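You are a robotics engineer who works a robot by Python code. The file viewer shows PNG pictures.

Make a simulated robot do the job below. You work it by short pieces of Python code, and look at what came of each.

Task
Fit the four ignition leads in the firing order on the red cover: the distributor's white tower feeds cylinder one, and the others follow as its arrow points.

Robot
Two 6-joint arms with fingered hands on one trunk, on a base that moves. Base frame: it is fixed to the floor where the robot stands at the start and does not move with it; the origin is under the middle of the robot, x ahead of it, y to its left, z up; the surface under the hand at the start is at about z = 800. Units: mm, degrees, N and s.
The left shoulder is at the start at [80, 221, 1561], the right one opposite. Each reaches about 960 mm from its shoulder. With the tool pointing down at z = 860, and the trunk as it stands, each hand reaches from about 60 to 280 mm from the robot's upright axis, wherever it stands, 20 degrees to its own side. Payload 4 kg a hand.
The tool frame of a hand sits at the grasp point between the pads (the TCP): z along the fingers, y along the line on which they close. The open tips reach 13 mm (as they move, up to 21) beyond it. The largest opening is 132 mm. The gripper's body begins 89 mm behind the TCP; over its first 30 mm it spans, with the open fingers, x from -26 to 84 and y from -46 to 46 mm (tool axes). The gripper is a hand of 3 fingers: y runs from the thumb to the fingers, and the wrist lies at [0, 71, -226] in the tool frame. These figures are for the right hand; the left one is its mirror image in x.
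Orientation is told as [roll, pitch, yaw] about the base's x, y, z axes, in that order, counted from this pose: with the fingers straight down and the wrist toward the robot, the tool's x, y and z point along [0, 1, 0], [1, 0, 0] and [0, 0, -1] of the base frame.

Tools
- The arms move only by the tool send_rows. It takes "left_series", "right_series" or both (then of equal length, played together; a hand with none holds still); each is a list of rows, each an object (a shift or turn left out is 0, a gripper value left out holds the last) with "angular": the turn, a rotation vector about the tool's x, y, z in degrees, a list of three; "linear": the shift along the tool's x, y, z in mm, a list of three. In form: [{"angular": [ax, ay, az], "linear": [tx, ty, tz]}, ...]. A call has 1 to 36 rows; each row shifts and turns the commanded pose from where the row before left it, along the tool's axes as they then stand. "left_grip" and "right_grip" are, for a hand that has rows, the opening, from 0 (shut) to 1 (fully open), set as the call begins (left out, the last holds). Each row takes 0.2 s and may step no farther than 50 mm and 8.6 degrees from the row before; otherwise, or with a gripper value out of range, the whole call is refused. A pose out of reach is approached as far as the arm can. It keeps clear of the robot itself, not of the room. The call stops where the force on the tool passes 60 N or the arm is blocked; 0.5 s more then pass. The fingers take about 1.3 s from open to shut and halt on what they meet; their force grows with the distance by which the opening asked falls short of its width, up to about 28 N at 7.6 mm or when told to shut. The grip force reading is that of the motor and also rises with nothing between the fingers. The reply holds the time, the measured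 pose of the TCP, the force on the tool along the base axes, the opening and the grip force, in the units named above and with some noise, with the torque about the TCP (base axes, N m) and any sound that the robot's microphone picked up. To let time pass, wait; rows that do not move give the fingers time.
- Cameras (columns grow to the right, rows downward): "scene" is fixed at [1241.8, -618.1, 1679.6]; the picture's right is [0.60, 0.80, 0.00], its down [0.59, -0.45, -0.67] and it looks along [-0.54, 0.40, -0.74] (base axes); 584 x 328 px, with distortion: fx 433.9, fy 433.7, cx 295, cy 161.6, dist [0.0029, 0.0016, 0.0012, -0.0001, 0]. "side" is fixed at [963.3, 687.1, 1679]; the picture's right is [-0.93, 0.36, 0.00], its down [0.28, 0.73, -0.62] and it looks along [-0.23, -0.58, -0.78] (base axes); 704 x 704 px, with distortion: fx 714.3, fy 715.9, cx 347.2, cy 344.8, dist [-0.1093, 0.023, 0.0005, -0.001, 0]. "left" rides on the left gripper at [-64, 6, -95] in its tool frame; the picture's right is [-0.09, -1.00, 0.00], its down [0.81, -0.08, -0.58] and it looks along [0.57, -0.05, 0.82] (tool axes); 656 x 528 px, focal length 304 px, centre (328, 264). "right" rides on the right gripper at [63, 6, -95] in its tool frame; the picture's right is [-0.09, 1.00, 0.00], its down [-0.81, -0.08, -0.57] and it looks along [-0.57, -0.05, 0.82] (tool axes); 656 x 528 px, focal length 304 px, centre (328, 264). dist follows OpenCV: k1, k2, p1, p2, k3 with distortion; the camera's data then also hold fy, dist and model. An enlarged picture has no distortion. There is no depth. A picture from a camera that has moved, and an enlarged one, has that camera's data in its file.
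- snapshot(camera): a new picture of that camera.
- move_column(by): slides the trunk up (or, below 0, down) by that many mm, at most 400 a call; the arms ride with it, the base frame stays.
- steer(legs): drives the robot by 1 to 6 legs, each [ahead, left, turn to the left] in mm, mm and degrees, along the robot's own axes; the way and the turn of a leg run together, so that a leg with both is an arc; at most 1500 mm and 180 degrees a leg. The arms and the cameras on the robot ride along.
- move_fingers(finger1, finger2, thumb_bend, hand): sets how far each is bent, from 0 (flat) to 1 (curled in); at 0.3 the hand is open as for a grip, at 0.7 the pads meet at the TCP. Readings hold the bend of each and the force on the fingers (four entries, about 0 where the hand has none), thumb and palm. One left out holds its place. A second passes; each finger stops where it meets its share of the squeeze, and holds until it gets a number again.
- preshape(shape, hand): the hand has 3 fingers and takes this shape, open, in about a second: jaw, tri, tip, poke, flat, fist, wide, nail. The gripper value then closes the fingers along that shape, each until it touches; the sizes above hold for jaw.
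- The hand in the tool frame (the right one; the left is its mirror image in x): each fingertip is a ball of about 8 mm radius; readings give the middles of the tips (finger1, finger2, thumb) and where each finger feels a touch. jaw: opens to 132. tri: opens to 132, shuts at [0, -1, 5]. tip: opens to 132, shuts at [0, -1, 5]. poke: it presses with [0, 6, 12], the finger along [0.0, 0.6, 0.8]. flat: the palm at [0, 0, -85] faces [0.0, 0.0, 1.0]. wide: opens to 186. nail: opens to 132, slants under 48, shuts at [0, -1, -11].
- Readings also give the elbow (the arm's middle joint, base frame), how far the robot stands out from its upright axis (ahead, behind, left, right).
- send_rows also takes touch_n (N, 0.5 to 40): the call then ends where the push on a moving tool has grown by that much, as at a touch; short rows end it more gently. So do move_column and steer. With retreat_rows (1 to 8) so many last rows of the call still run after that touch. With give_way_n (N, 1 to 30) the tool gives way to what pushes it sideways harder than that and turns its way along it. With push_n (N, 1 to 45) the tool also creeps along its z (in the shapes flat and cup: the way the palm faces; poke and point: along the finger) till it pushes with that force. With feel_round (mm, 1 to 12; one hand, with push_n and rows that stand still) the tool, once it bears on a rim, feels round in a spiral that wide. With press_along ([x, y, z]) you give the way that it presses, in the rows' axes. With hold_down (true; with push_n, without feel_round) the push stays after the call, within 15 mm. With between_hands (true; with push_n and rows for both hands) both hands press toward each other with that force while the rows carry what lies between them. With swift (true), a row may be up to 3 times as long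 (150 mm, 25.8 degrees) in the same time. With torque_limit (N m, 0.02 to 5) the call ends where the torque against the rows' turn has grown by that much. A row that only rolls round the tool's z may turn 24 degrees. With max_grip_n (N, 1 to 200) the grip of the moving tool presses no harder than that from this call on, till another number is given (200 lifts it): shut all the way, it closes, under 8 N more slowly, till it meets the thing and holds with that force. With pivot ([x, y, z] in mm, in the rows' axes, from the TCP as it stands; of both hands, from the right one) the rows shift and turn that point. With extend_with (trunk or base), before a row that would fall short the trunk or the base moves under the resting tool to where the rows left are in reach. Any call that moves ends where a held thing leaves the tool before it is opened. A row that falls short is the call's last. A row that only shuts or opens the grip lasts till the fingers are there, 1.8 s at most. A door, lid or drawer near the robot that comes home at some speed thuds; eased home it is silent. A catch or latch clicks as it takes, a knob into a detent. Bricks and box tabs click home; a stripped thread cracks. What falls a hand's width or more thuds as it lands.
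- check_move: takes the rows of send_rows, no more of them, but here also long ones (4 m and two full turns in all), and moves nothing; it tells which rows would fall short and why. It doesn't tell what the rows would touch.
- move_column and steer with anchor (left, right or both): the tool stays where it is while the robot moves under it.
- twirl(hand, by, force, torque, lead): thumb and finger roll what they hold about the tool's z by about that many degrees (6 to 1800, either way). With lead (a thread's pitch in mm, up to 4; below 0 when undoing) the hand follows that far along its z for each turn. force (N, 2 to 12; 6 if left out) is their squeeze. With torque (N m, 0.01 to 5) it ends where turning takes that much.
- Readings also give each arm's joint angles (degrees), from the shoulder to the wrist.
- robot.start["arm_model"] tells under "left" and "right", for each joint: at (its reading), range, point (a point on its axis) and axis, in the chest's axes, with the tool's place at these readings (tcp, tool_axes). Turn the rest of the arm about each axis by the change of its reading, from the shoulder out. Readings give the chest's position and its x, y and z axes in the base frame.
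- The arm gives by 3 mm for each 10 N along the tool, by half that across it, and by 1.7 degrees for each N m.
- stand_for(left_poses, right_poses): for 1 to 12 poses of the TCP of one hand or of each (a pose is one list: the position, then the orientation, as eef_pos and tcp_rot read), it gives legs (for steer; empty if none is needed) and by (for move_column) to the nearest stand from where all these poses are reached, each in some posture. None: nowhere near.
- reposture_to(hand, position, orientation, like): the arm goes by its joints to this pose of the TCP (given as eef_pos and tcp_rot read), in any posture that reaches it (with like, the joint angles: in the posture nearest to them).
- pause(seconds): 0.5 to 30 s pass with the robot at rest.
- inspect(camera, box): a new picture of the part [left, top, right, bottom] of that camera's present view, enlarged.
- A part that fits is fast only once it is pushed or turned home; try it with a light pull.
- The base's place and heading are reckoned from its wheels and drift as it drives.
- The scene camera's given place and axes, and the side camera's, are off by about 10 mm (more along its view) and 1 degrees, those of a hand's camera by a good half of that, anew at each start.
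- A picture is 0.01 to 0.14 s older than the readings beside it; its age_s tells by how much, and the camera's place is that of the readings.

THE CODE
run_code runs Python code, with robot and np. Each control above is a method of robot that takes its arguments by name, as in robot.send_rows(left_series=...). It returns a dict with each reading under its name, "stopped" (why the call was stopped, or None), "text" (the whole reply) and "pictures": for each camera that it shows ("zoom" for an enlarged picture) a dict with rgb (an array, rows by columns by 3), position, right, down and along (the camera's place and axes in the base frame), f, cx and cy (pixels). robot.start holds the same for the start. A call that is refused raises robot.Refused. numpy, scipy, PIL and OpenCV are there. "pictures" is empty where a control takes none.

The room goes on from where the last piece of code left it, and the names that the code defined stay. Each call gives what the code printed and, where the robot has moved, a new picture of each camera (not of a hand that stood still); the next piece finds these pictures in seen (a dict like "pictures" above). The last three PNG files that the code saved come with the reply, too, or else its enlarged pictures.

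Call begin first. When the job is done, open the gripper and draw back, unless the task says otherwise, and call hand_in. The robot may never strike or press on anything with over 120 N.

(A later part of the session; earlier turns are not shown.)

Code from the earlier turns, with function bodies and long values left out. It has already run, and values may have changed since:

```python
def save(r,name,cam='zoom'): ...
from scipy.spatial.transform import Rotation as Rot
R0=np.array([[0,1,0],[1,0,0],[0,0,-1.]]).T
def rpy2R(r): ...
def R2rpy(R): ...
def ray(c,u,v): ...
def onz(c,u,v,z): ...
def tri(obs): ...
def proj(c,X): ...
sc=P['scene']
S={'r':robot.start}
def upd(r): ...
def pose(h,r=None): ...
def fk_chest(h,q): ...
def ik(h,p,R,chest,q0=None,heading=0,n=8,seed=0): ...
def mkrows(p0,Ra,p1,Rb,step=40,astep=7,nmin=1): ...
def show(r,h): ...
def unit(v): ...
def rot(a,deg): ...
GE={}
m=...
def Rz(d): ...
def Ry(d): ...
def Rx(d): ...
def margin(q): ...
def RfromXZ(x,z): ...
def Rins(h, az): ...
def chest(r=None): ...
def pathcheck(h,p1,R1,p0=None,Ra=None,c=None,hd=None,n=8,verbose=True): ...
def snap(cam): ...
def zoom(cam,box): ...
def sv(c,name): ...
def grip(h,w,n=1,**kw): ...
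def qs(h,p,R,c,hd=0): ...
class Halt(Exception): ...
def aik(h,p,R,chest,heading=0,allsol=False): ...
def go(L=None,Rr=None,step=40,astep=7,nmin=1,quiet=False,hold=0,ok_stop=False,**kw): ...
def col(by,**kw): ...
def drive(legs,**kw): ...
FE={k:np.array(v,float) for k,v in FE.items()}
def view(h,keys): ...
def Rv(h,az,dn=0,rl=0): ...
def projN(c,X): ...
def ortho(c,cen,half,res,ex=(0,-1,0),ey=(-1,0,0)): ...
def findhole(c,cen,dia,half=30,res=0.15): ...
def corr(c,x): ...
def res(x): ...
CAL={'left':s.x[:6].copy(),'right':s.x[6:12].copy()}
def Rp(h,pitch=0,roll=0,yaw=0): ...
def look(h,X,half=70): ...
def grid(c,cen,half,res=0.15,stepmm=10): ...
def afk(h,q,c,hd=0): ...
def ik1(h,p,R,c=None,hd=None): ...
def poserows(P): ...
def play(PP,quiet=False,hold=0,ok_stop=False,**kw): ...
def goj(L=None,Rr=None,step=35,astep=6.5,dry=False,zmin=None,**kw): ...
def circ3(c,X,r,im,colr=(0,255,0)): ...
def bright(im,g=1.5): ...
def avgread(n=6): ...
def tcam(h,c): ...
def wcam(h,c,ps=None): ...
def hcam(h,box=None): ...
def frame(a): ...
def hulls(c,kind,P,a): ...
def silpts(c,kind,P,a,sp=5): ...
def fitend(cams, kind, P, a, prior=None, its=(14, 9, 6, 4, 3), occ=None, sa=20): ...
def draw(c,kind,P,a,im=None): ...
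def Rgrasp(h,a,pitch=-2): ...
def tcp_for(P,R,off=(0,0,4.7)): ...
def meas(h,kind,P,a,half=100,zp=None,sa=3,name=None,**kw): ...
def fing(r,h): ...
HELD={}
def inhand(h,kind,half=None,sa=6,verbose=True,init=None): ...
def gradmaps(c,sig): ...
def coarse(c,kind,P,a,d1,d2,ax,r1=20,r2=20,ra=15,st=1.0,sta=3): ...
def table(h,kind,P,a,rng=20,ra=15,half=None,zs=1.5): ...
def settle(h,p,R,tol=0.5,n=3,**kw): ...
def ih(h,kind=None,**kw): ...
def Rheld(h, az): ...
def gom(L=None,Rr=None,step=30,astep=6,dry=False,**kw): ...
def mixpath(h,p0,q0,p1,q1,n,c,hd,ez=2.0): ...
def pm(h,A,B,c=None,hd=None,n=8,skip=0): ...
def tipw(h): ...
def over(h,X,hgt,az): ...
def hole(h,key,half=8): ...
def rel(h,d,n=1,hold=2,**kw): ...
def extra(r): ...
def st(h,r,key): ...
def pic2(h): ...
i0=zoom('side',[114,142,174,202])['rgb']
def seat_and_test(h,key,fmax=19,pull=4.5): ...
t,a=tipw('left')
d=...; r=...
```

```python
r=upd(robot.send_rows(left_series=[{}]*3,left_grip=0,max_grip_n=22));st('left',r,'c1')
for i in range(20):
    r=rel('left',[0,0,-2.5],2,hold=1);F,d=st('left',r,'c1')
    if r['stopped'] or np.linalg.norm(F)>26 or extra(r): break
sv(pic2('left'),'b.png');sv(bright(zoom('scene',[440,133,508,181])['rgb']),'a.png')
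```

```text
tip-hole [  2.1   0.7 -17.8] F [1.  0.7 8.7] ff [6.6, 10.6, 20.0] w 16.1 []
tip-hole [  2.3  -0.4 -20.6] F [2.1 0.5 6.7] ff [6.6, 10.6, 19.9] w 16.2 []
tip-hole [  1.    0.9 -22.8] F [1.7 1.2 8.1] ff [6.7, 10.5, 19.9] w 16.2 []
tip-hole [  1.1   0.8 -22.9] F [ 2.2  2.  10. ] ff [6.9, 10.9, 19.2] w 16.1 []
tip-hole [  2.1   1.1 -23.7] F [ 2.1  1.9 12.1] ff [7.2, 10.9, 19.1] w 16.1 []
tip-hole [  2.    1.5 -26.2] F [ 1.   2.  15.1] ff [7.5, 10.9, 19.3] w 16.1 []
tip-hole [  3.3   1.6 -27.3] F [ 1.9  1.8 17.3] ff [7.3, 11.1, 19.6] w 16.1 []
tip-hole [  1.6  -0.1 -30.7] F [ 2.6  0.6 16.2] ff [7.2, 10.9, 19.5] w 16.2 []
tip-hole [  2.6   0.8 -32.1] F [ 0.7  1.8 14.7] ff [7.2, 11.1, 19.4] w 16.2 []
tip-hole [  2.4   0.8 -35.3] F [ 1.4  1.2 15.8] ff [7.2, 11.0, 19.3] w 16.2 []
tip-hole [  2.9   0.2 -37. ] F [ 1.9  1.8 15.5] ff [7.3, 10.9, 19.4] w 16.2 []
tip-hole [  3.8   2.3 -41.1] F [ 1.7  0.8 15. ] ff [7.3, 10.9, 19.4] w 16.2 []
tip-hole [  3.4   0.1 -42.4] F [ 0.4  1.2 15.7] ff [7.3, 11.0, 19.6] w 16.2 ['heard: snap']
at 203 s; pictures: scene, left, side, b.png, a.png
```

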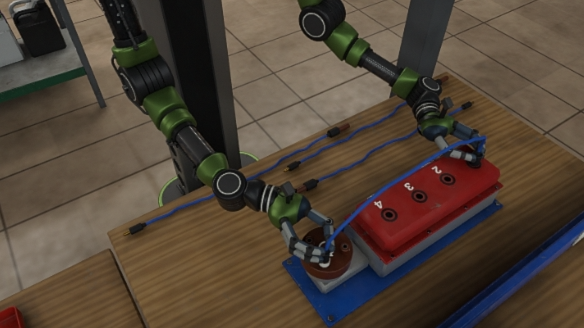

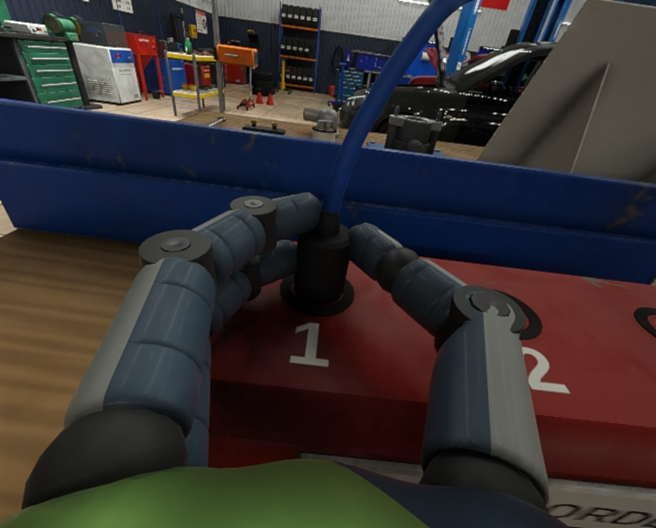

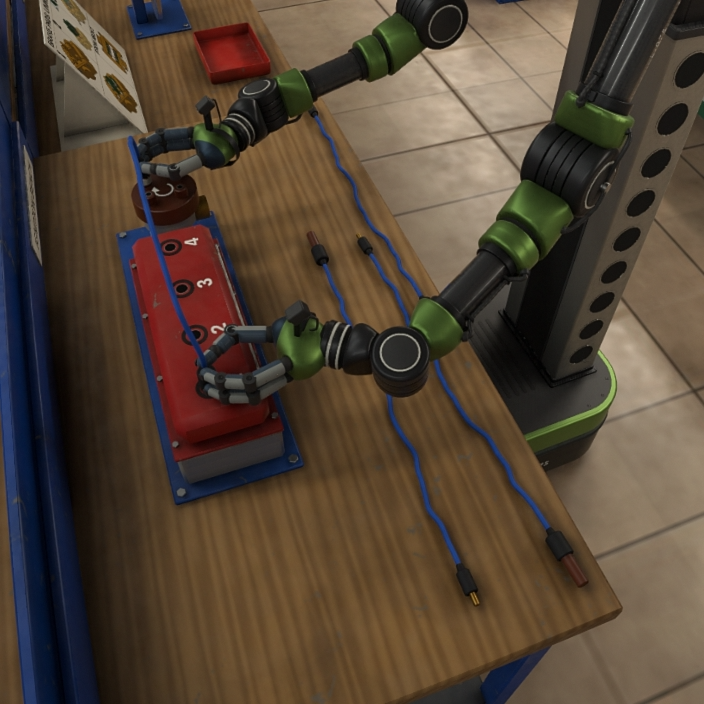

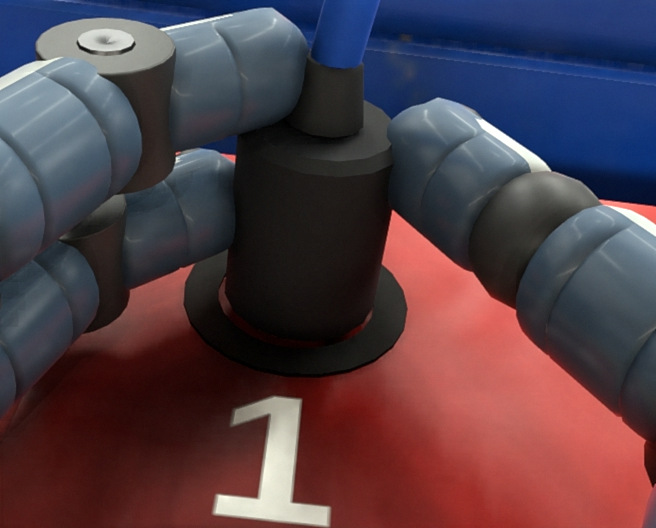

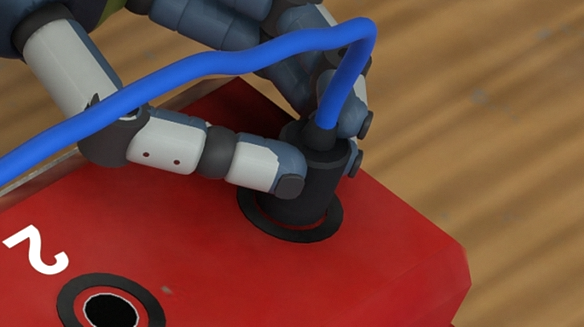

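```python
seat_and_test('left','c1',fmax=22)
def release(h,w,up=10,back=70):
    r=grip(h,w,3);p,R=pose(h);print('released F',r[h+'_force'],r[h+'_grip_width'],extra(r))
    r=go(**{('L' if h=='left' else 'Rr'):(p+[0,0,up],None)},step=5,quiet=True,touch_n=6);p,R=pose(h)
    r=go(**{('L' if h=='left' else 'Rr'):(p-R[:,2]*back+[0,0,8],None)},step=10,touch_n=6)
    HELD.pop(h,None)
release('left',46);release('right',38)
sv(np.hstack([bright(zoom('scene',[450,133,498,181])['rgb']),bright(zoom('scene',[300,228,348,276])['rgb'])]),'a.png')
```

```text
tip-hole [  3.5   0.1 -42.5] F [ 0.5  1.3 17.1] ff [7.4, 10.9, 19.7] w 16.2 []
tip-hole [  3.7   0.2 -42.6] F [ 0.1  1.2 18.6] ff [7.8, 11.0, 19.8] w 16.2 []
tip-hole [  3.8   0.3 -42.9] F [ 0.8  2.7 21.1] ff [8.5, 11.3, 19.2] w 16.2 []
tip-hole [  3.    0.5 -43.1] F [ 1.3  2.2 23.1] ff [8.9, 11.0, 19.4] w 16.2 []
-- pull
tip-hole [  2.8   0.5 -42.9] F [ 0.8  2.7 19.4] ff [8.5, 11.2, 19.0] w 16.2 []
tip-hole [  2.3   0.3 -42.7] F [ 1.   1.9 14.5] ff [7.9, 11.0, 19.4] w 16.2 []
tip-hole [  2.7   0.2 -42.5] F [2.1 2.5 9.2] ff [7.2, 11.1, 19.3] w 16.2 []
tip-hole [  2.1   0.  -42.4] F [3.9 1.8 4.5] ff [6.9, 11.2, 19.0] w 16.2 []
tip-hole [  1.5  -0.1 -42.1] F [ 4.9  2.1 -2.7] ff [6.3, 11.1, 18.7] w 16.2 []
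tip-hole [  1.9   0.3 -42.4] F [ 5.2  2.2 -4.4] ff [6.3, 11.1, 18.6] w 16.2 []
tip-hole [  1.8   0.4 -42.3] F [ 5.9  1.5 -5.6] ff [6.3, 11.2, 18.6] w 16.2 []
-- back
tip-hole [  1.8   0.3 -42.3] F [ 4.4  2.6 -5.1] ff [6.6, 11.2, 18.6] w 16.2 []
tip-hole [  1.8   0.3 -42.5] F [ 4.8  2.4 -1.1] ff [6.8, 11.1, 18.7] w 16.1 []
tip-hole [  2.4   0.5 -42.6] F [3.4 2.9 2.1] ff [7.1, 11.1, 18.8] w 16.2 []
tip-hole [  2.4   0.5 -42.7] F [3.5 2.3 3.7] ff [7.3, 11.1, 18.8] w 16.2 []
tip-hole [  2.7   0.4 -42.9] F [2.7 3.3 7.2] ff [7.8, 11.0, 19.0] w 16.2 []
released F [-0.6, 0.2, -0.4] 47.9 []
t 220.5 stopped None | left pos [855.0, 132.2, 976.8] rot [-90.2, 1.1, 90.5] F [-0.7, -1.0, -0.3] T [0.01, 0.03, 0.01] w 47.9 gf 0.0 q [26.4, 4.8, 0.0, 76.4, 94.9, -66.5, -9.3]
released F [-0.6, -0.8, -0.4] 38.4 []
t 227.0 stopped None | right pos [852.1, -314.9, 982.9] rot [89.4, -2.6, -89.7] F [0.0, 0.2, 0.3] T [0.01, 0.01, -0.01] w 38.4 gf 0.0 q [-5.2, -2.6, 0.0, 87.2, 94.2, -35.1, -8.2]
at 227 s; pictures: scene, right, left, side, a.png
```

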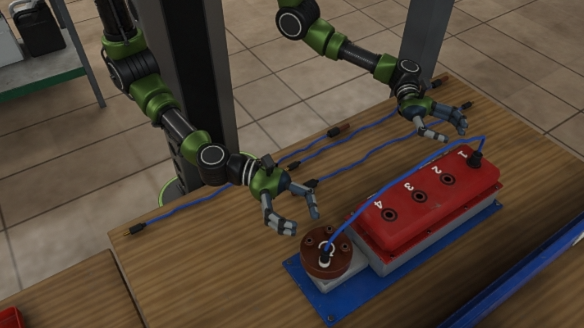

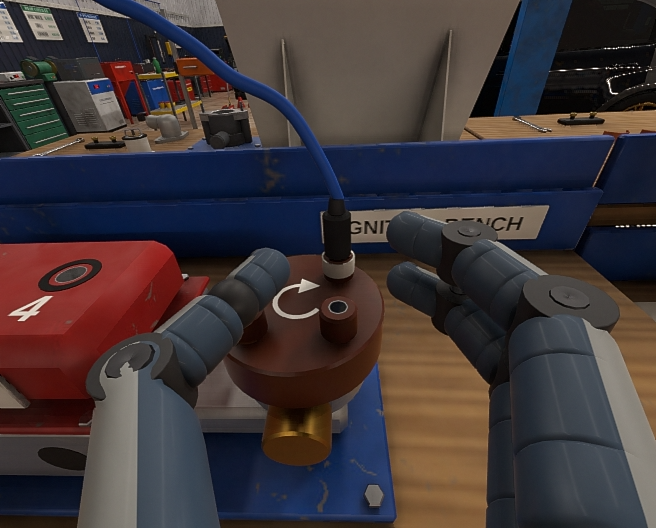

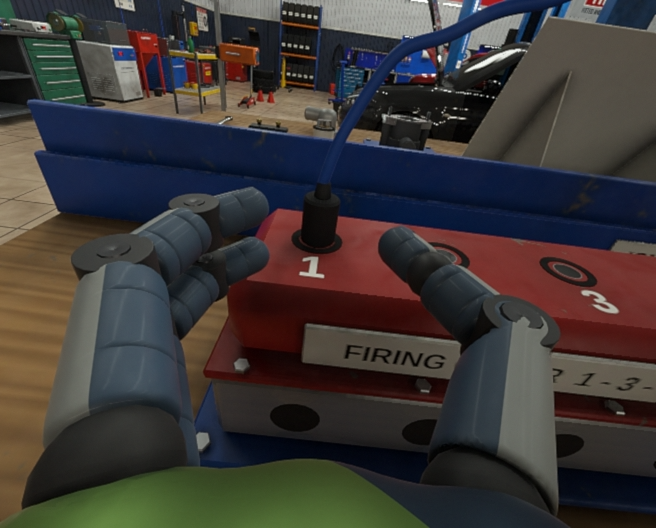

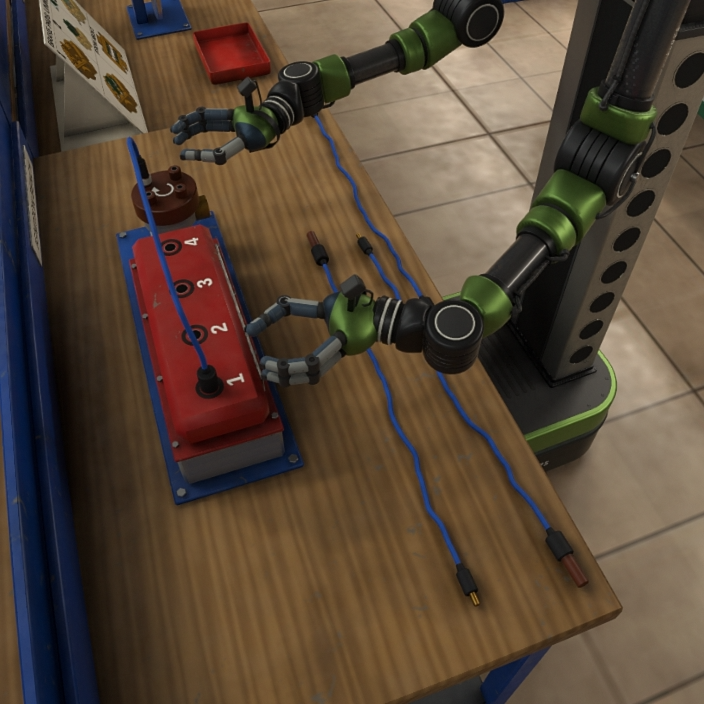

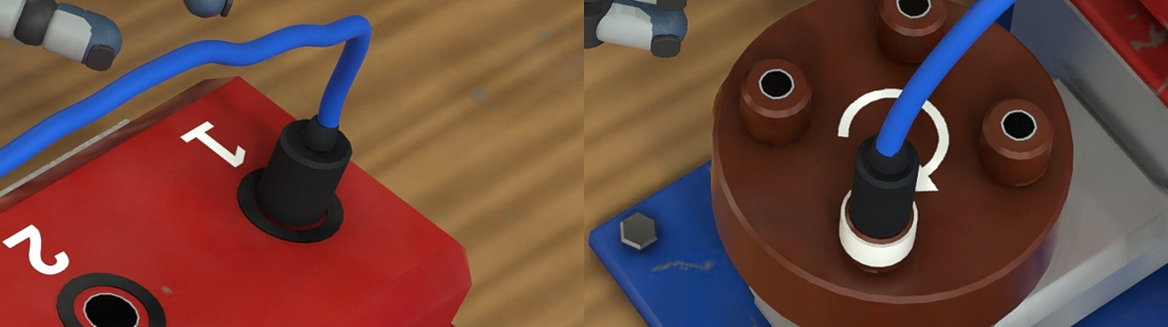

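```python
def mq(h,p,R,c):
    q=ik1(h,p,R,c,0);return -99 if q is None else min(margin(q),(q[3]-18)/2)
def stance(pl,pr,xs=range(40,200,10),czmax=1525):
    best=None;y=(pl[1]+pr[1])/2
    for bx in xs:
        for dy in range(-120,121,20):
            for cz in range(1380,czmax+1,5):
                c=np.array([bx,y+dy,cz],float);m=min(mq('left',pl,R0,c),mq('right',pr,R0,c))
                if best is None or m>best[0]: best=(round(m,1),c)
    return best
go(L=([780,60,1000],Rins('left',0)),Rr=([780,-400,1000],Rins('right',0)),step=25,quiet=True)
col(1572-chest()[0][2])
print('L2',stance([578,437,815],[603,-143,815]))
print('L3',stance([707,431,815],[684,-149,815]))
print('L1',stance([564,11,815],[547,-564,815]))
sv(bright(zoom('side',[290,200,640,620])['rgb']),'a.png')
```

```text
col None [190.4, -197.8, 1570.1] [779.4, 61.5, 1136.6] [780.8, -400.4, 1135.9]
L2 (np.float64(8.8), array([  80.,   67., 1525.]))
L3 (np.float64(8.5), array([ 180.,  221., 1520.]))
L1 (np.float64(8.5), array([  40. , -216.5, 1525. ]))
at 231 s; pictures: scene, right, left, side, a.png
```

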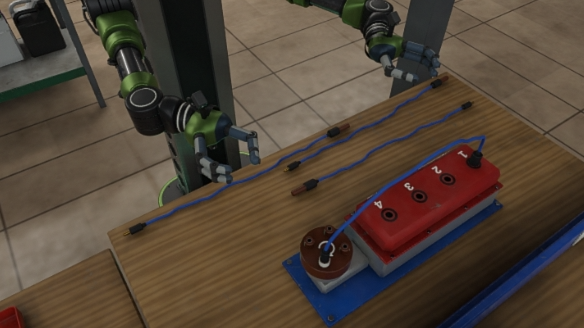

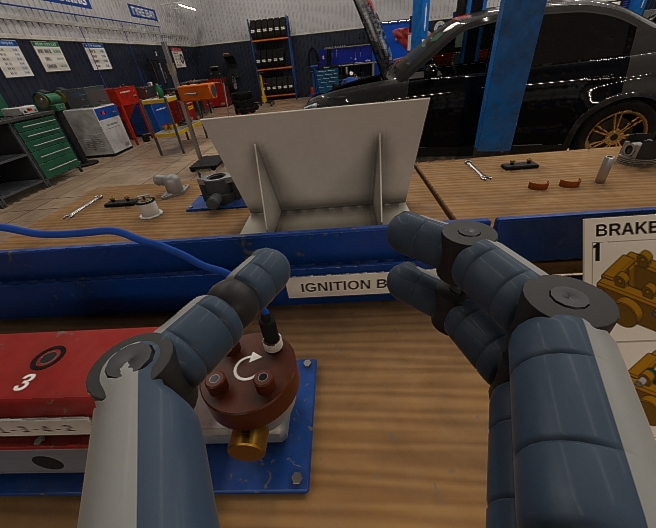

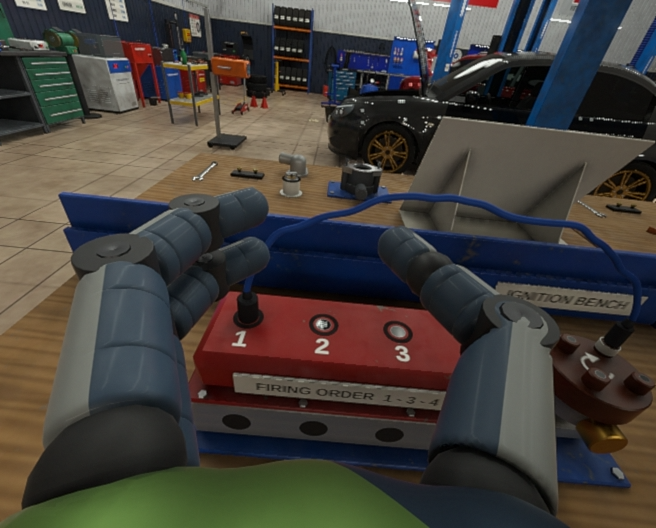

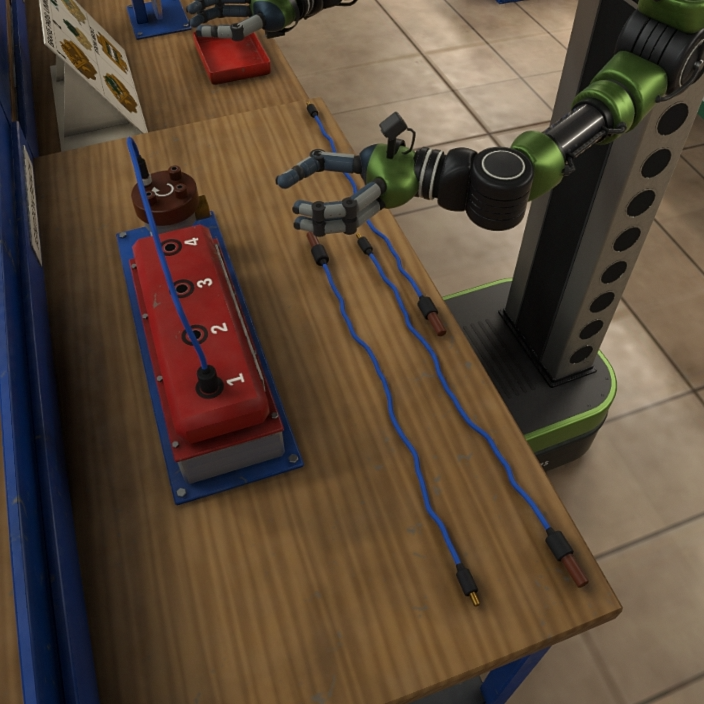

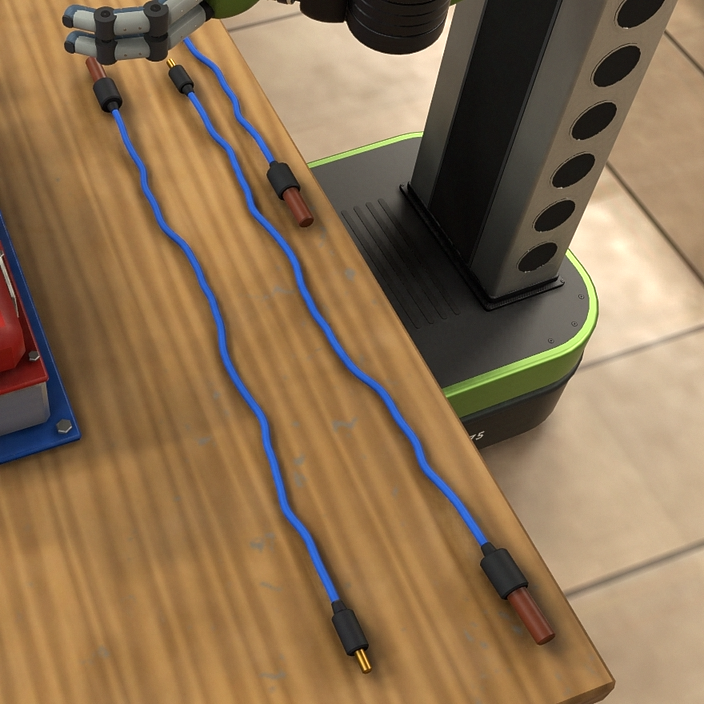

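```python
lc=corr(robot.start['pictures']['left'],CAL['left'])
for uv in [(392,97),(416,85),(405,0),(450,0)]: print(uv,[onz(sc,*uv,z).round().tolist() for z in (0,400,800)])
for uv in [(567,355),(612,305),(656,395),(575,500),(600,430)]: print('L',uv,[onz(lc,*uv,z).round().tolist() for z in (0,400,800)])
sv(bright(zoom('scene',[370,0,500,110])['rgb']),'a.png');sv(bright(lc['rgb'],2),'b.png')
```

```text
(392, 97) [[-37.0, 1076.0, -0.0], [268.0, 672.0, 400.0], [572.0, 269.0, 800.0]]
(416, 85) [[-29.0, 1278.0, 0.0], [273.0, 827.0, 400.0], [576.0, 375.0, 800.0]]
(405, 0) [[-817.0, 2014.0, 0.0], [-327.0, 1387.0, 400.0], [164.0, 760.0, 800.0]]
(450, 0) [[-605.0, 2296.0, 0.0], [-165.0, 1602.0, 400.0], [275.0, 908.0, 800.0]]
L (567, 355) [[170.0, 995.0, 0.0], [351.0, 696.0, 400.0], [532.0, 397.0, 800.0]]
L (612, 305) [[166.0, 737.0, 0.0], [348.0, 530.0, 400.0], [530.0, 322.0, 800.0]]
L (656, 395) [[-111.0, 1014.0, 0.0], [170.0, 708.0, 400.0], [450.0, 402.0, 800.0]]
L (575, 500) [[-243.0, 1782.0, 0.0], [84.0, 1204.0, 400.0], [412.0, 625.0, 800.0]]
L (600, 430) [[-86.0, 1284.0, 0.0], [186.0, 882.0, 400.0], [457.0, 481.0, 800.0]]
at 231 s; pictures: a.png, b.png
```

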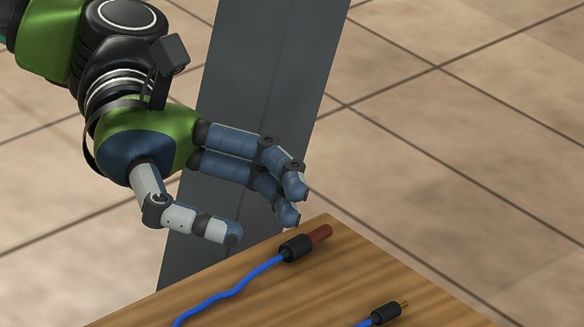

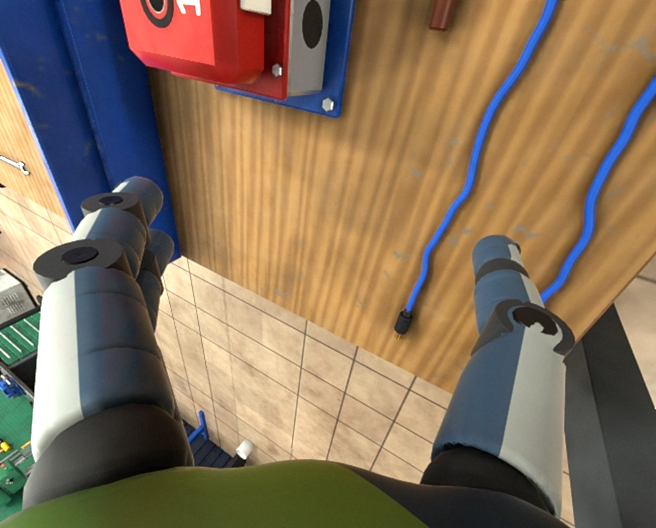

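```python
t=([600,200,1150],Rins('left',85));pathcheck('left',*t)
go(L=t,hold=2);c1=hcam('left');sv(bright(c1['rgb']),'a.png')
t=([480,230,1200],Rins('left',110));m=pathcheck('left',*t)
if min(m)>4: go(L=t,hold=2);c2=hcam('left');sv(bright(c2['rgb']),'b.png')
```

```text
left margins [49, 44, 40, 37, -14, 9, 0, -3, -5] end q [  -9.5  -20.5    0.   108.1  -91.7  -54.5 -177.1]
t 233.5 stopped None | left pos [689.5, 130.2, 1143.5] rot [-89.9, -0.3, 131.7] F [-0.1, 0.5, -0.3] T [0.06, 0.03, -0.02] w 47.9 gf 0.0 q [3.4, -26.1, 0.0, 110.4, 162.9, -5.7, -73.1]
   >> left hand out of reach, approached as far as the arm can: row 7 (row 7: joint 4 at its end (1 is at the shoulder); short by 8.0 mm and 4.0 degrees)
Traceback (most recent call last):
  File "code50", line 3, in <module>
    go(L=t,hold=2);c1=hcam('left');sv(bright(c1['rgb']),'a.png')
    ~~^^^^^^^^^^^^
  File "code11", line 18, in go
    if bad: raise Halt(r['stopped'] or 'short')
            ^^^^^^^^^^^^^^^^^^^^^^^^^^^^^^^^^^^
Halt: short
at 233 s; pictures: scene, left, side
```

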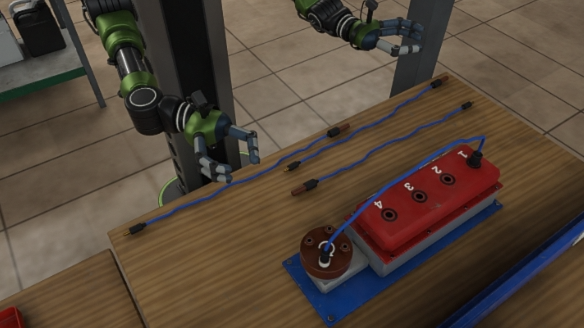

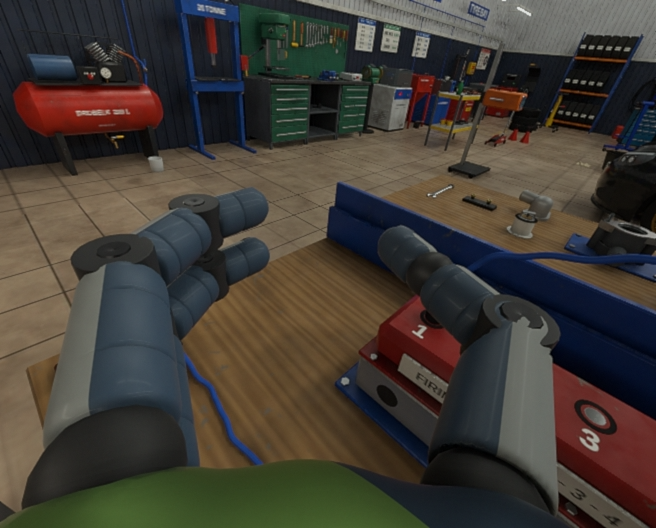

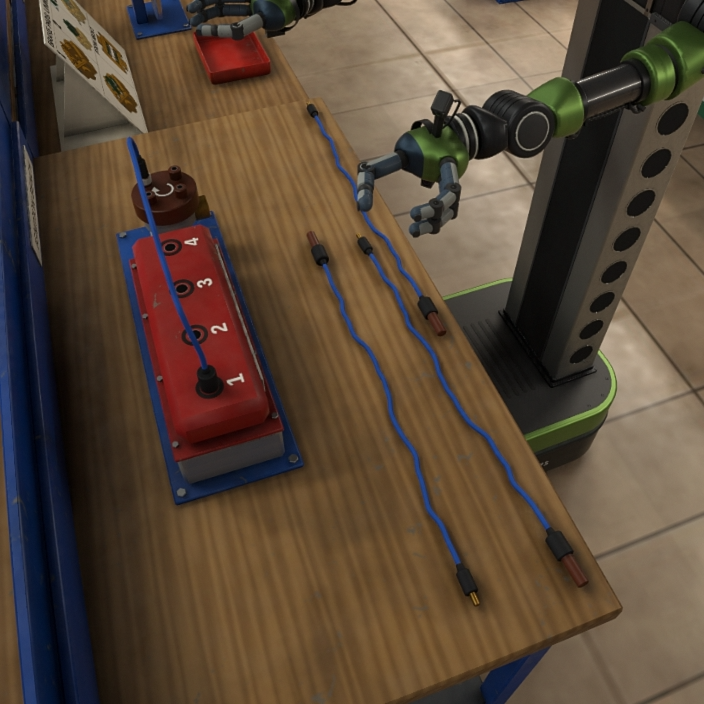

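```python
go(L=([760,70,1140],Rins('left',0)),astep=3)
_go=go
def go(L=None,Rr=None,check=True,**kw):
    if check:
        for h,t in (('left',L),('right',Rr)):
            if t is None: continue
            A=pose(h);B=(np.array(t[0],float),A[1] if t[1] is None else t[1])
            if np.linalg.norm(B[0]-A[0])>25 or np.degrees(Rot.from_matrix(A[1].T@B[1]).magnitude())>5:
                m=pm(h,A,B,n=12,skip=1)
                if min(m)<1: raise Halt(f'{h} path margins {m}')
    return _go(L=L,Rr=Rr,**kw)
for p,az in [([560,-250,1200],80),([520,-200,1250],90),([480,-220,1200],95),([450,-200,1100],100)]:
    print(p,az,pm('right',pose('right'),(p,Rins('right',az))),ik1('right',p,Rins('right',az)))
for p,rl in [([640,200,1000],-15),([640,250,1020],-25)]:
    B=(p,Rp('left',-35,rl));print(pm('left',pose('left'),B))
```

```text
t 236.7 stopped None | left pos [759.1, 72.5, 1140.8] rot [-90.0, 0.3, 90.1] F [-0.5, 0.8, 0.6] T [-0.02, 0.01, -0.06] w 47.9 gf 0.1 q [24.4, -13.4, 0.0, 100.4, 91.7, -64.4, -3.3]
[560, -250, 1200] 80 [47, 45, 37, 25, 14, 5, -3, -10, -16] [  10.9   -8.     0.   106.    97.  -130.9   10.7]
[520, -200, 1250] 90 [47, 43, 35, 23, 12, 3, -4, -10, -14] [   0.7   -8.     0.   114.5  103.9 -129.1   21.4]
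[480, -220, 1200] 95 [47, 44, 32, 18, 6, -4, -12, -18, -23] [   3.2  -11.9    0.   109.7   98.7 -138.    11.6]
[450, -200, 1100] 100 [47, 46, 30, 16, 4, -6, -13, -19, -22] [  -2.3  -11.9    0.    92.8   80.  -137.4  -13.5]
[46, 40, 32, 24, 18, 14, 12, 11, 13]
[46, 41, 31, 24, 17, 13, 11, 11, 13]
at 237 s; pictures: scene, left, side
```

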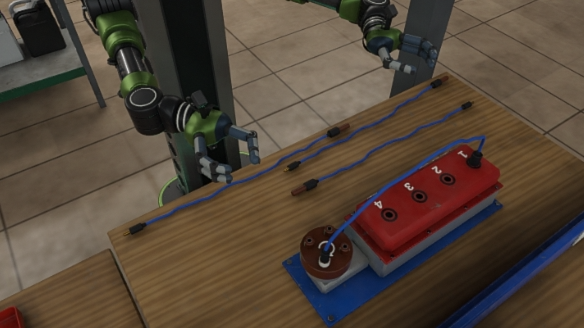

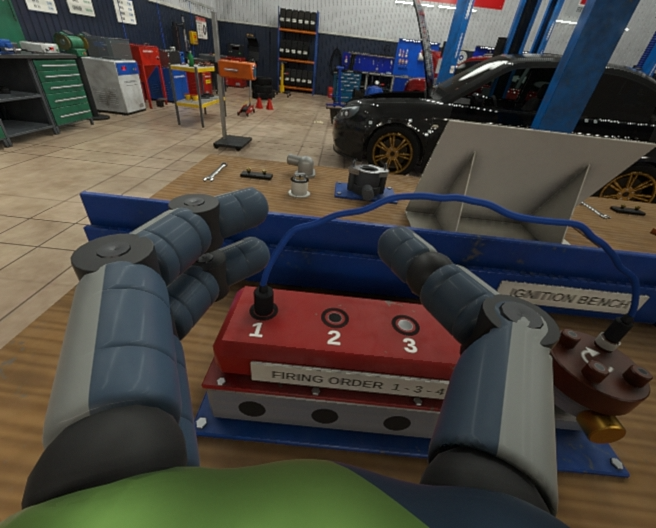

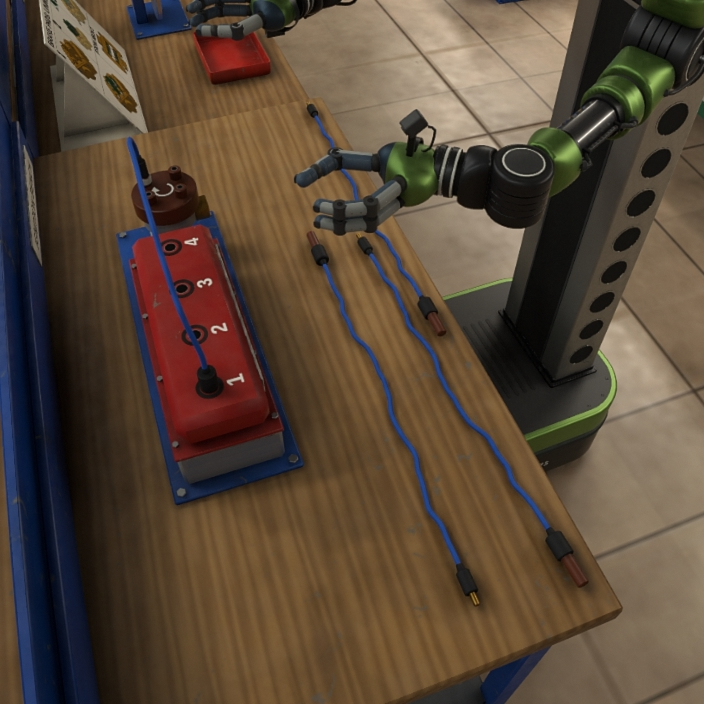

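```python
for B in [([600,200,1000],Rp('left',-25,-35,25)),([560,200,1000],Rp('left',-20,-40,30)),([560,220,980],Rp('left',-20,-40,35))]:
    M=([720,100,980],Rp('left',-40,0,0))
    print(pm('left',pose('left'),M),pm('left',M,B),B[1]@GE['left']['cR'][:,2])
B=([600,200,1000],Rp('left',-25,-35,25))
go(L=M,quiet=True);go(L=B,hold=2);c1=hcam('left');sv(bright(c1['rgb'][::-1,::-1]),'a.png')
```

```text
[46, 42, 36, 30, 25, 22, 19, 18, 17] [17, 14, 11, 8, 4, 1, -2, -5, -7] [-0.3  0.9 -0.3]
[46, 42, 36, 30, 25, 22, 19, 18, 17] [17, 13, 9, 4, 0, -4, -8, -11, -14] [-0.4  0.9 -0.3]
[46, 42, 36, 30, 25, 22, 19, 18, 17] [17, 13, 9, 5, 1, -3, -6, -9, -11] [-0.5  0.8 -0.3]
Traceback (most recent call last):
  File "code52", line 6, in <module>
    go(L=M,quiet=True);go(L=B,hold=2);c1=hcam('left');sv(bright(c1['rgb'][::-1,::-1]),'a.png')
                       ~~^^^^^^^^^^^^
  File "code51", line 11, in go
    if min(m)<1: raise Halt(f'{h} path margins {m}')
                 ^^^^^^^^^^^^^^^^^^^^^^^^^^^^^^^^^^^
Halt: left path margins [15, 13, 11, 8, 6, 4, 2, 0, -2, -4, -6, -7]
at 240 s; pictures: scene, left, side
```

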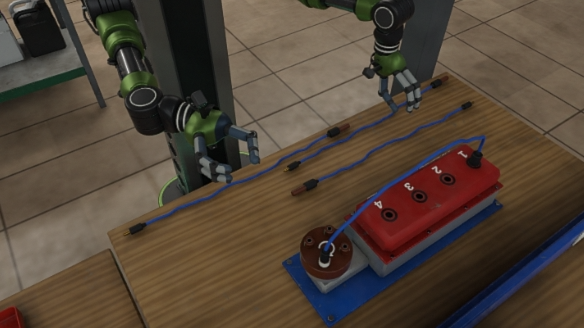

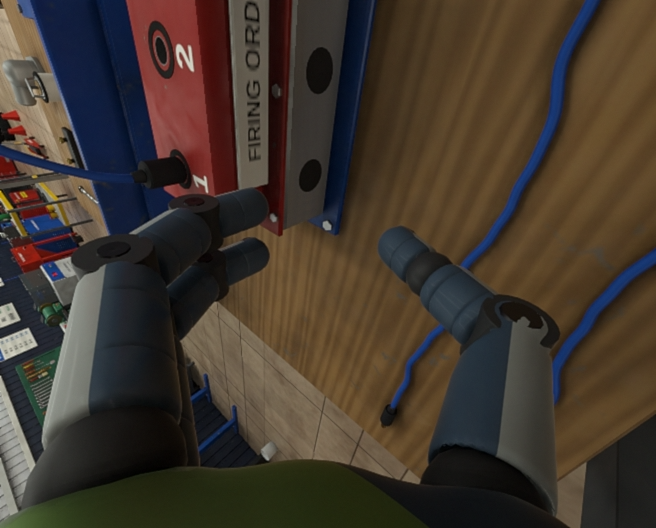

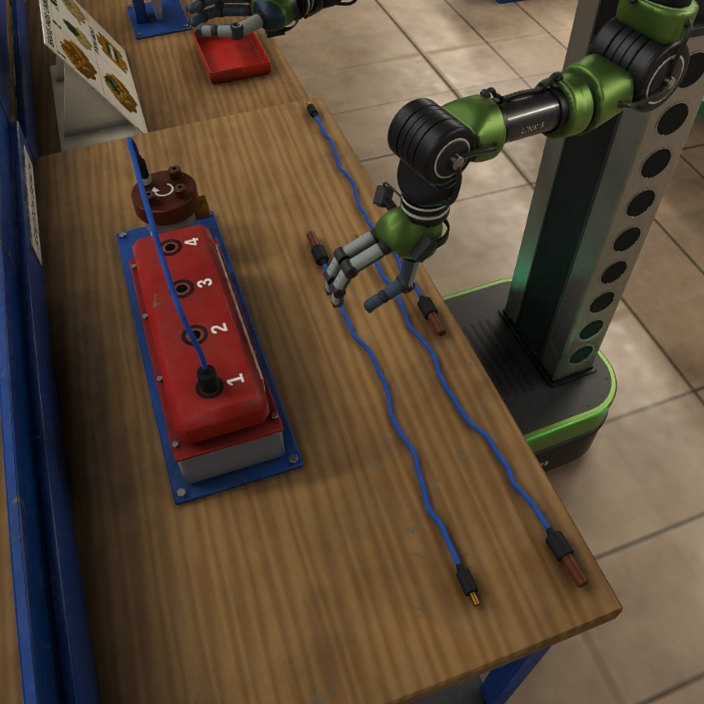

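```python
cD=hcam('left')
B=([630,200,960],Rp('left',-38,-30,35));print(pm('left',pose('left'),B),B[1]@GE['left']['cR'][:,2])
go(L=B,hold=2);c1=hcam('left');sv(bright(c1['rgb']),'a.png')
```

```text
[17, 16, 15, 15, 13, 12, 11, 10, 9] [-0.3  0.9 -0.4]
t 243.4 stopped None | left pos [631.1, 200.6, 958.9] rot [29.8, -38.2, 34.7] F [-0.2, 0.7, -0.2] T [-0.02, 0.01, 0.01] w 47.9 gf 0.2 q [7.4, -0.8, 0.0, 91.0, -17.9, -105.0, 43.9]
at 243 s; pictures: scene, left, side, a.png
```

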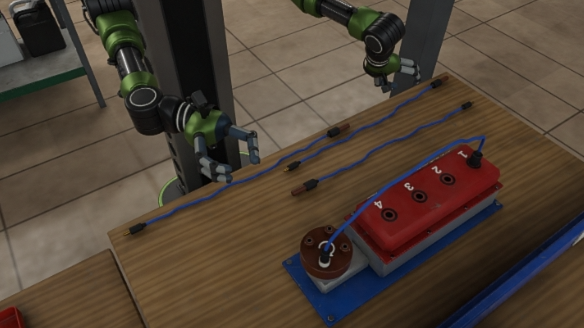

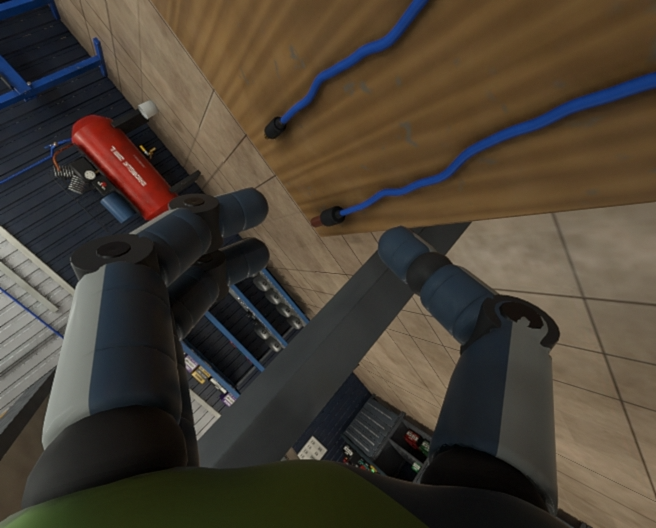

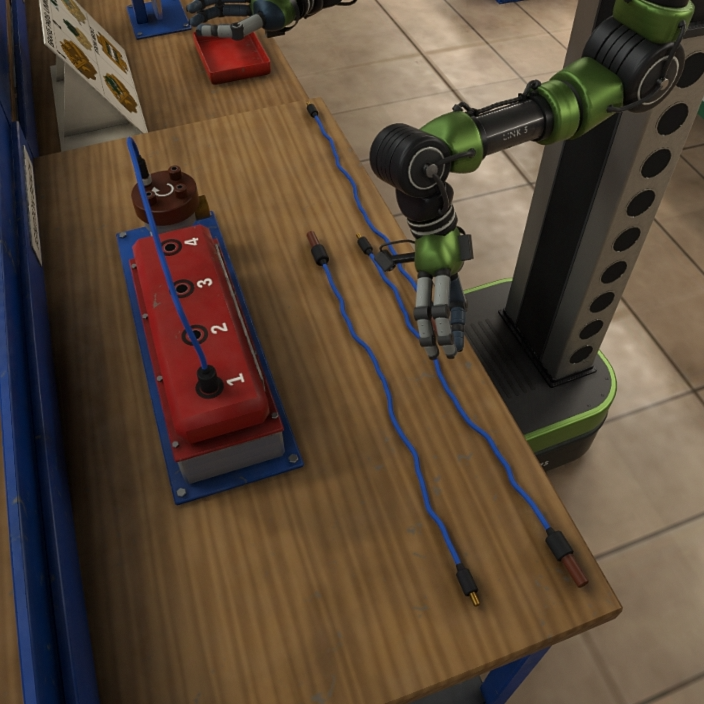

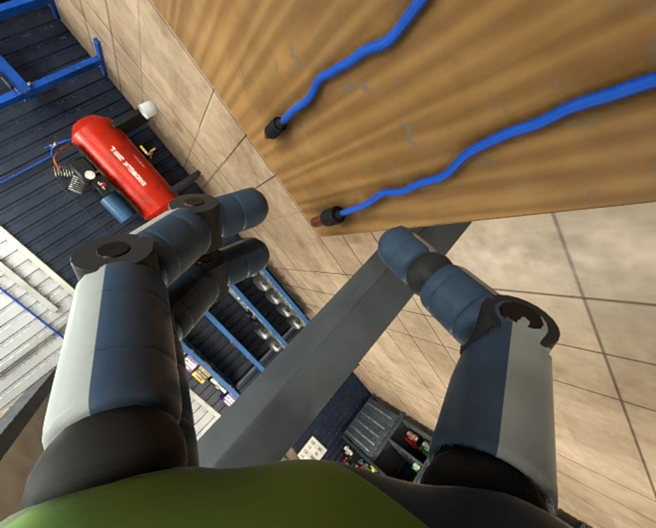

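```python
def bear(c,u,v):
    p,d=ray(c,u,v);return p[:2],unit(d[:2]),round(float(np.degrees(np.arctan2(d[1],d[0]))),1),round(float(np.degrees(np.arcsin(d[2]))))
def isect(a,b):
    t=np.linalg.solve(np.array([a[1],-b[1]]).T,b[0]-a[0]);return (a[0]+a[1]*t[0]).round()
for uv in [(378,250),(200,440),(471,222),(285,457),(320,365)]: print(uv,bear(c1,*uv))
for uv in [(586,463),(582,510),(618,441),(617,520)]: print('D',uv,bear(cD,*uv))
for uv in [(392,97),(405,25),(436,67),(450,10)]: print('S',uv,bear(sc,*uv))
print(isect(bear(c1,200,440),bear(sc,450,10)),isect(bear(c1,285,457),bear(sc,405,25)),isect(bear(c1,471,222),bear(sc,392,97)),isect(bear(c1,200,440),bear(cD,582,510)))
```

```text
(378, 250) (array([666.9,  88.7]), array([-0.4,  0.9]), 116.3, -30)
(200, 440) (array([666.9,  88.7]), array([-0.4,  0.9]), 116.3, 14)
(471, 222) (array([666.9,  88.7]), array([-0.6,  0.8]), 127.7, -44)
(285, 457) (array([666.9,  88.7]), array([-0.6,  0.8]), 128.1, 7)
(320, 365) (array([666.9,  88.7]), array([-0.5,  0.8]), 122.9, -7)
D (586, 463) (array([654. ,  31.9]), array([-0.4,  0.9]), 113.8, -41)
D (582, 510) (array([654. ,  31.9]), array([-0.4,  0.9]), 113.9, -35)
D (618, 441) (array([654. ,  31.9]), array([-0.5,  0.9]), 117.7, -44)
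D (617, 520) (array([654. ,  31.9]), array([-0.5,  0.9]), 117.7, -36)
S (392, 97) (array([1241.8, -618.1]), array([-0.6,  0.8]), 127.0, -38)
S (405, 25) (array([1241.8, -618.1]), array([-0.6,  0.8]), 127.4, -30)
S (436, 67) (array([1241.8, -618.1]), array([-0.5,  0.9]), 121.7, -34)
S (450, 10) (array([1241.8, -618.1]), array([-0.5,  0.8]), 122.0, -27)
[ 161. 1111.] [ 2013. -1628.] [ 2357. -2095.] [304. 822.]
at 243 s; pictures: none, as the robot has not moved
```

```python
def driveto(x,y,hd=0):
    X,Y,H=S['r']['robot x, y, heading'];d=Rz(-H)@[x-X,y-Y,0]
    return drive([[float(d[0]),float(d[1]),float(hd-H) if abs(hd-H)>1 else 0.0]])
for c in ([80,130,1525],[90,130,1525],[70,130,1525],[70,130,1520]):
    print(c,mq('left',[578,437,815],R0,np.array(c,float)),mq('right',[603,-143,815],R0,np.array(c,float)))
go(L=([710,100,970],Ry(-40)@R0),Rr=([730,-470,970],Ry(-40)@R0),left_grip=60/132,right_grip=60/132)
driveto(72,130)
```

```text
[80, 130, 1525] 6.267312000234824 8.068907653395033
[90, 130, 1525] 4.842716726436635 7.72163295705775
[70, 130, 1525] 7.998724204389703 4.401861457548041
[70, 130, 1520] 6.556578241466823 6.253069857021613
t 247.8 stopped None | left pos [709.5, 98.8, 970.7] rot [0.0, -40.1, 0.4] F [0.3, 1.0, -0.1] T [0.04, 0.01, -0.02] w 59.9 gf 0.1 q [12.4, -3.7, 0.0, 99.4, 0.0, -95.6, -12.1]
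t 247.8 stopped None | right pos [729.8, -469.1, 969.1] rot [-0.1, -40.2, -0.2] F [-1.0, 0.6, -0.8] T [0.04, -0.01, -0.01] w 59.5 gf 0.0 q [7.5, -1.8, 0.0, 97.1, 0.0, -95.1, -7.2]
drive None [71.6, 125.8, 0.4] [590.3, 426.5, 971.5] [610.9, -142.1, 968.0]
at 251 s; pictures: scene, right, left, side
```

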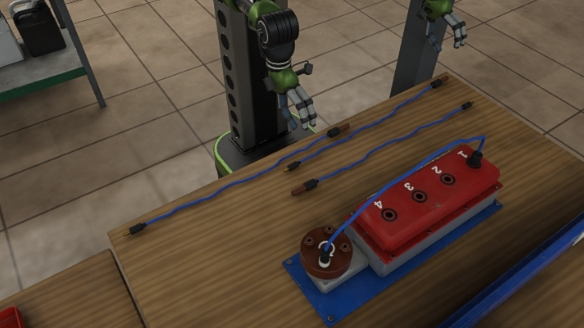

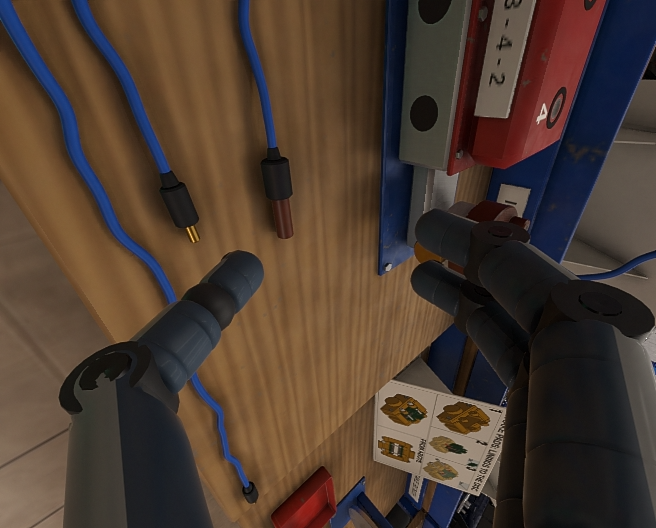

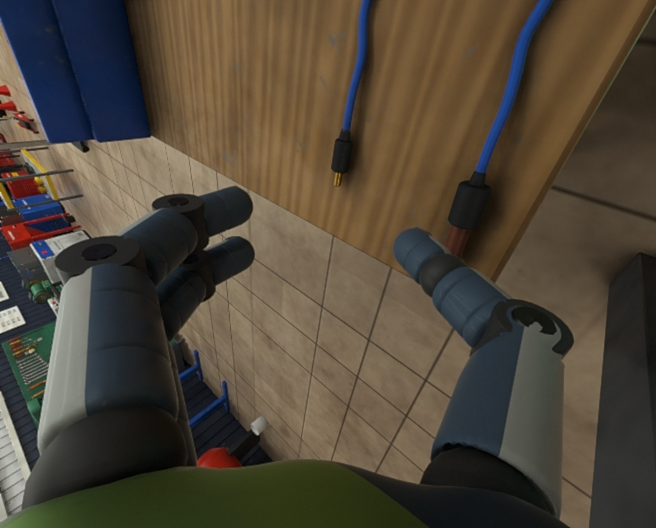

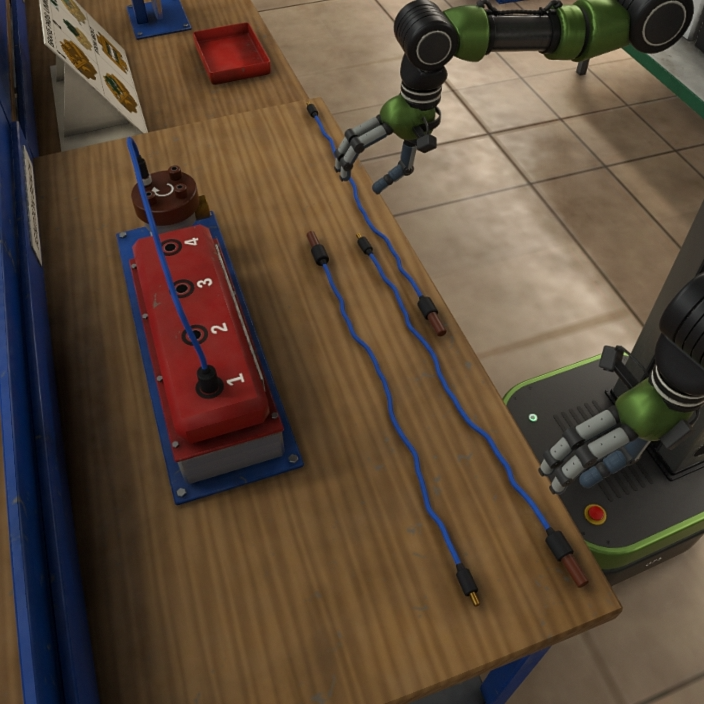

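```python
cl,cr=hcam('left'),hcam('right')
E={'left':['boot',onz(cl,469,206,812),[0,1,0]],'right':['plug',onz(cr,180,207,809),[0,-1,0]]}
print(E, onz(cl,341,156,809), onz(cr,277,177,812))
SH={'boot':11.0,'plug':10.3}
def gpose(h,pitch):
    k,P,a=E[h];R=Rgrasp(h,a,pitch);return tcp_for(P,R,((1 if h=='left' else -1)*SH[k],0,4.7)),R
def atz(t,z): return (np.array([t[0][0],t[0][1],z]),t[1])
def remeas(rng=4,ra=3,hs=('left','right')):
    ims=[]
    for h in hs:
        k,P,a=E[h];P,a,im=table(h,k,P,a,rng=rng,ra=ra);E[h]=[k,P,a];ims.append(im)
    sv(np.hstack(ims),'a.png')
print(chest())
go(L=atz(gpose('left',-8),872),Rr=atz(gpose('right',-8),872),hold=2)
remeas(12,9)
```

```text
{'left': ['boot', array([575. , 446.2, 812. ]), [0, 1, 0]], 'right': ['plug', array([ 599.4, -151.5,  809. ]), [0, -1, 0]]} [706.1 443.6 809. ] [ 682.  -153.5  812. ]
(array([  71.2,  123.9, 1570.3]), 0.4)
t 252.9 stopped None | left pos [575.3, 434.9, 871.9] rot [-0.1, -7.9, 0.1] F [0.5, -0.1, 0.3] T [0.02, -0.01, 0.06] w 59.9 gf 0.0 q [10.6, 17.4, 0.0, 59.0, -5.9, -107.8, -11.1]
t 252.9 stopped None | right pos [598.1, -140.1, 872.4] rot [0.2, -8.0, 0.0] F [0.4, -0.2, 0.9] T [0.0, 0.0, 0.0] w 59.5 gf 0.0 q [5.7, 20.4, 0.0, 54.7, -2.8, -106.9, -5.5]
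left boot score 0.91 P [578.1 445.5 810.9] a [-0.046, 0.999, 0.014] (170, 0.06) 171 in tool [10.7 -5.6 60.8] [0.999, -0.042, -0.022]
right plug score 0.94 P [ 599.4 -151.8  807.5] a [0.019, -1.0, -0.016] (140, 0.06) 141 in tool [-12.   -7.8  64.4] [-1.0, 0.016, 0.015]
at 253 s; pictures: scene, right, left, side, a.png
```

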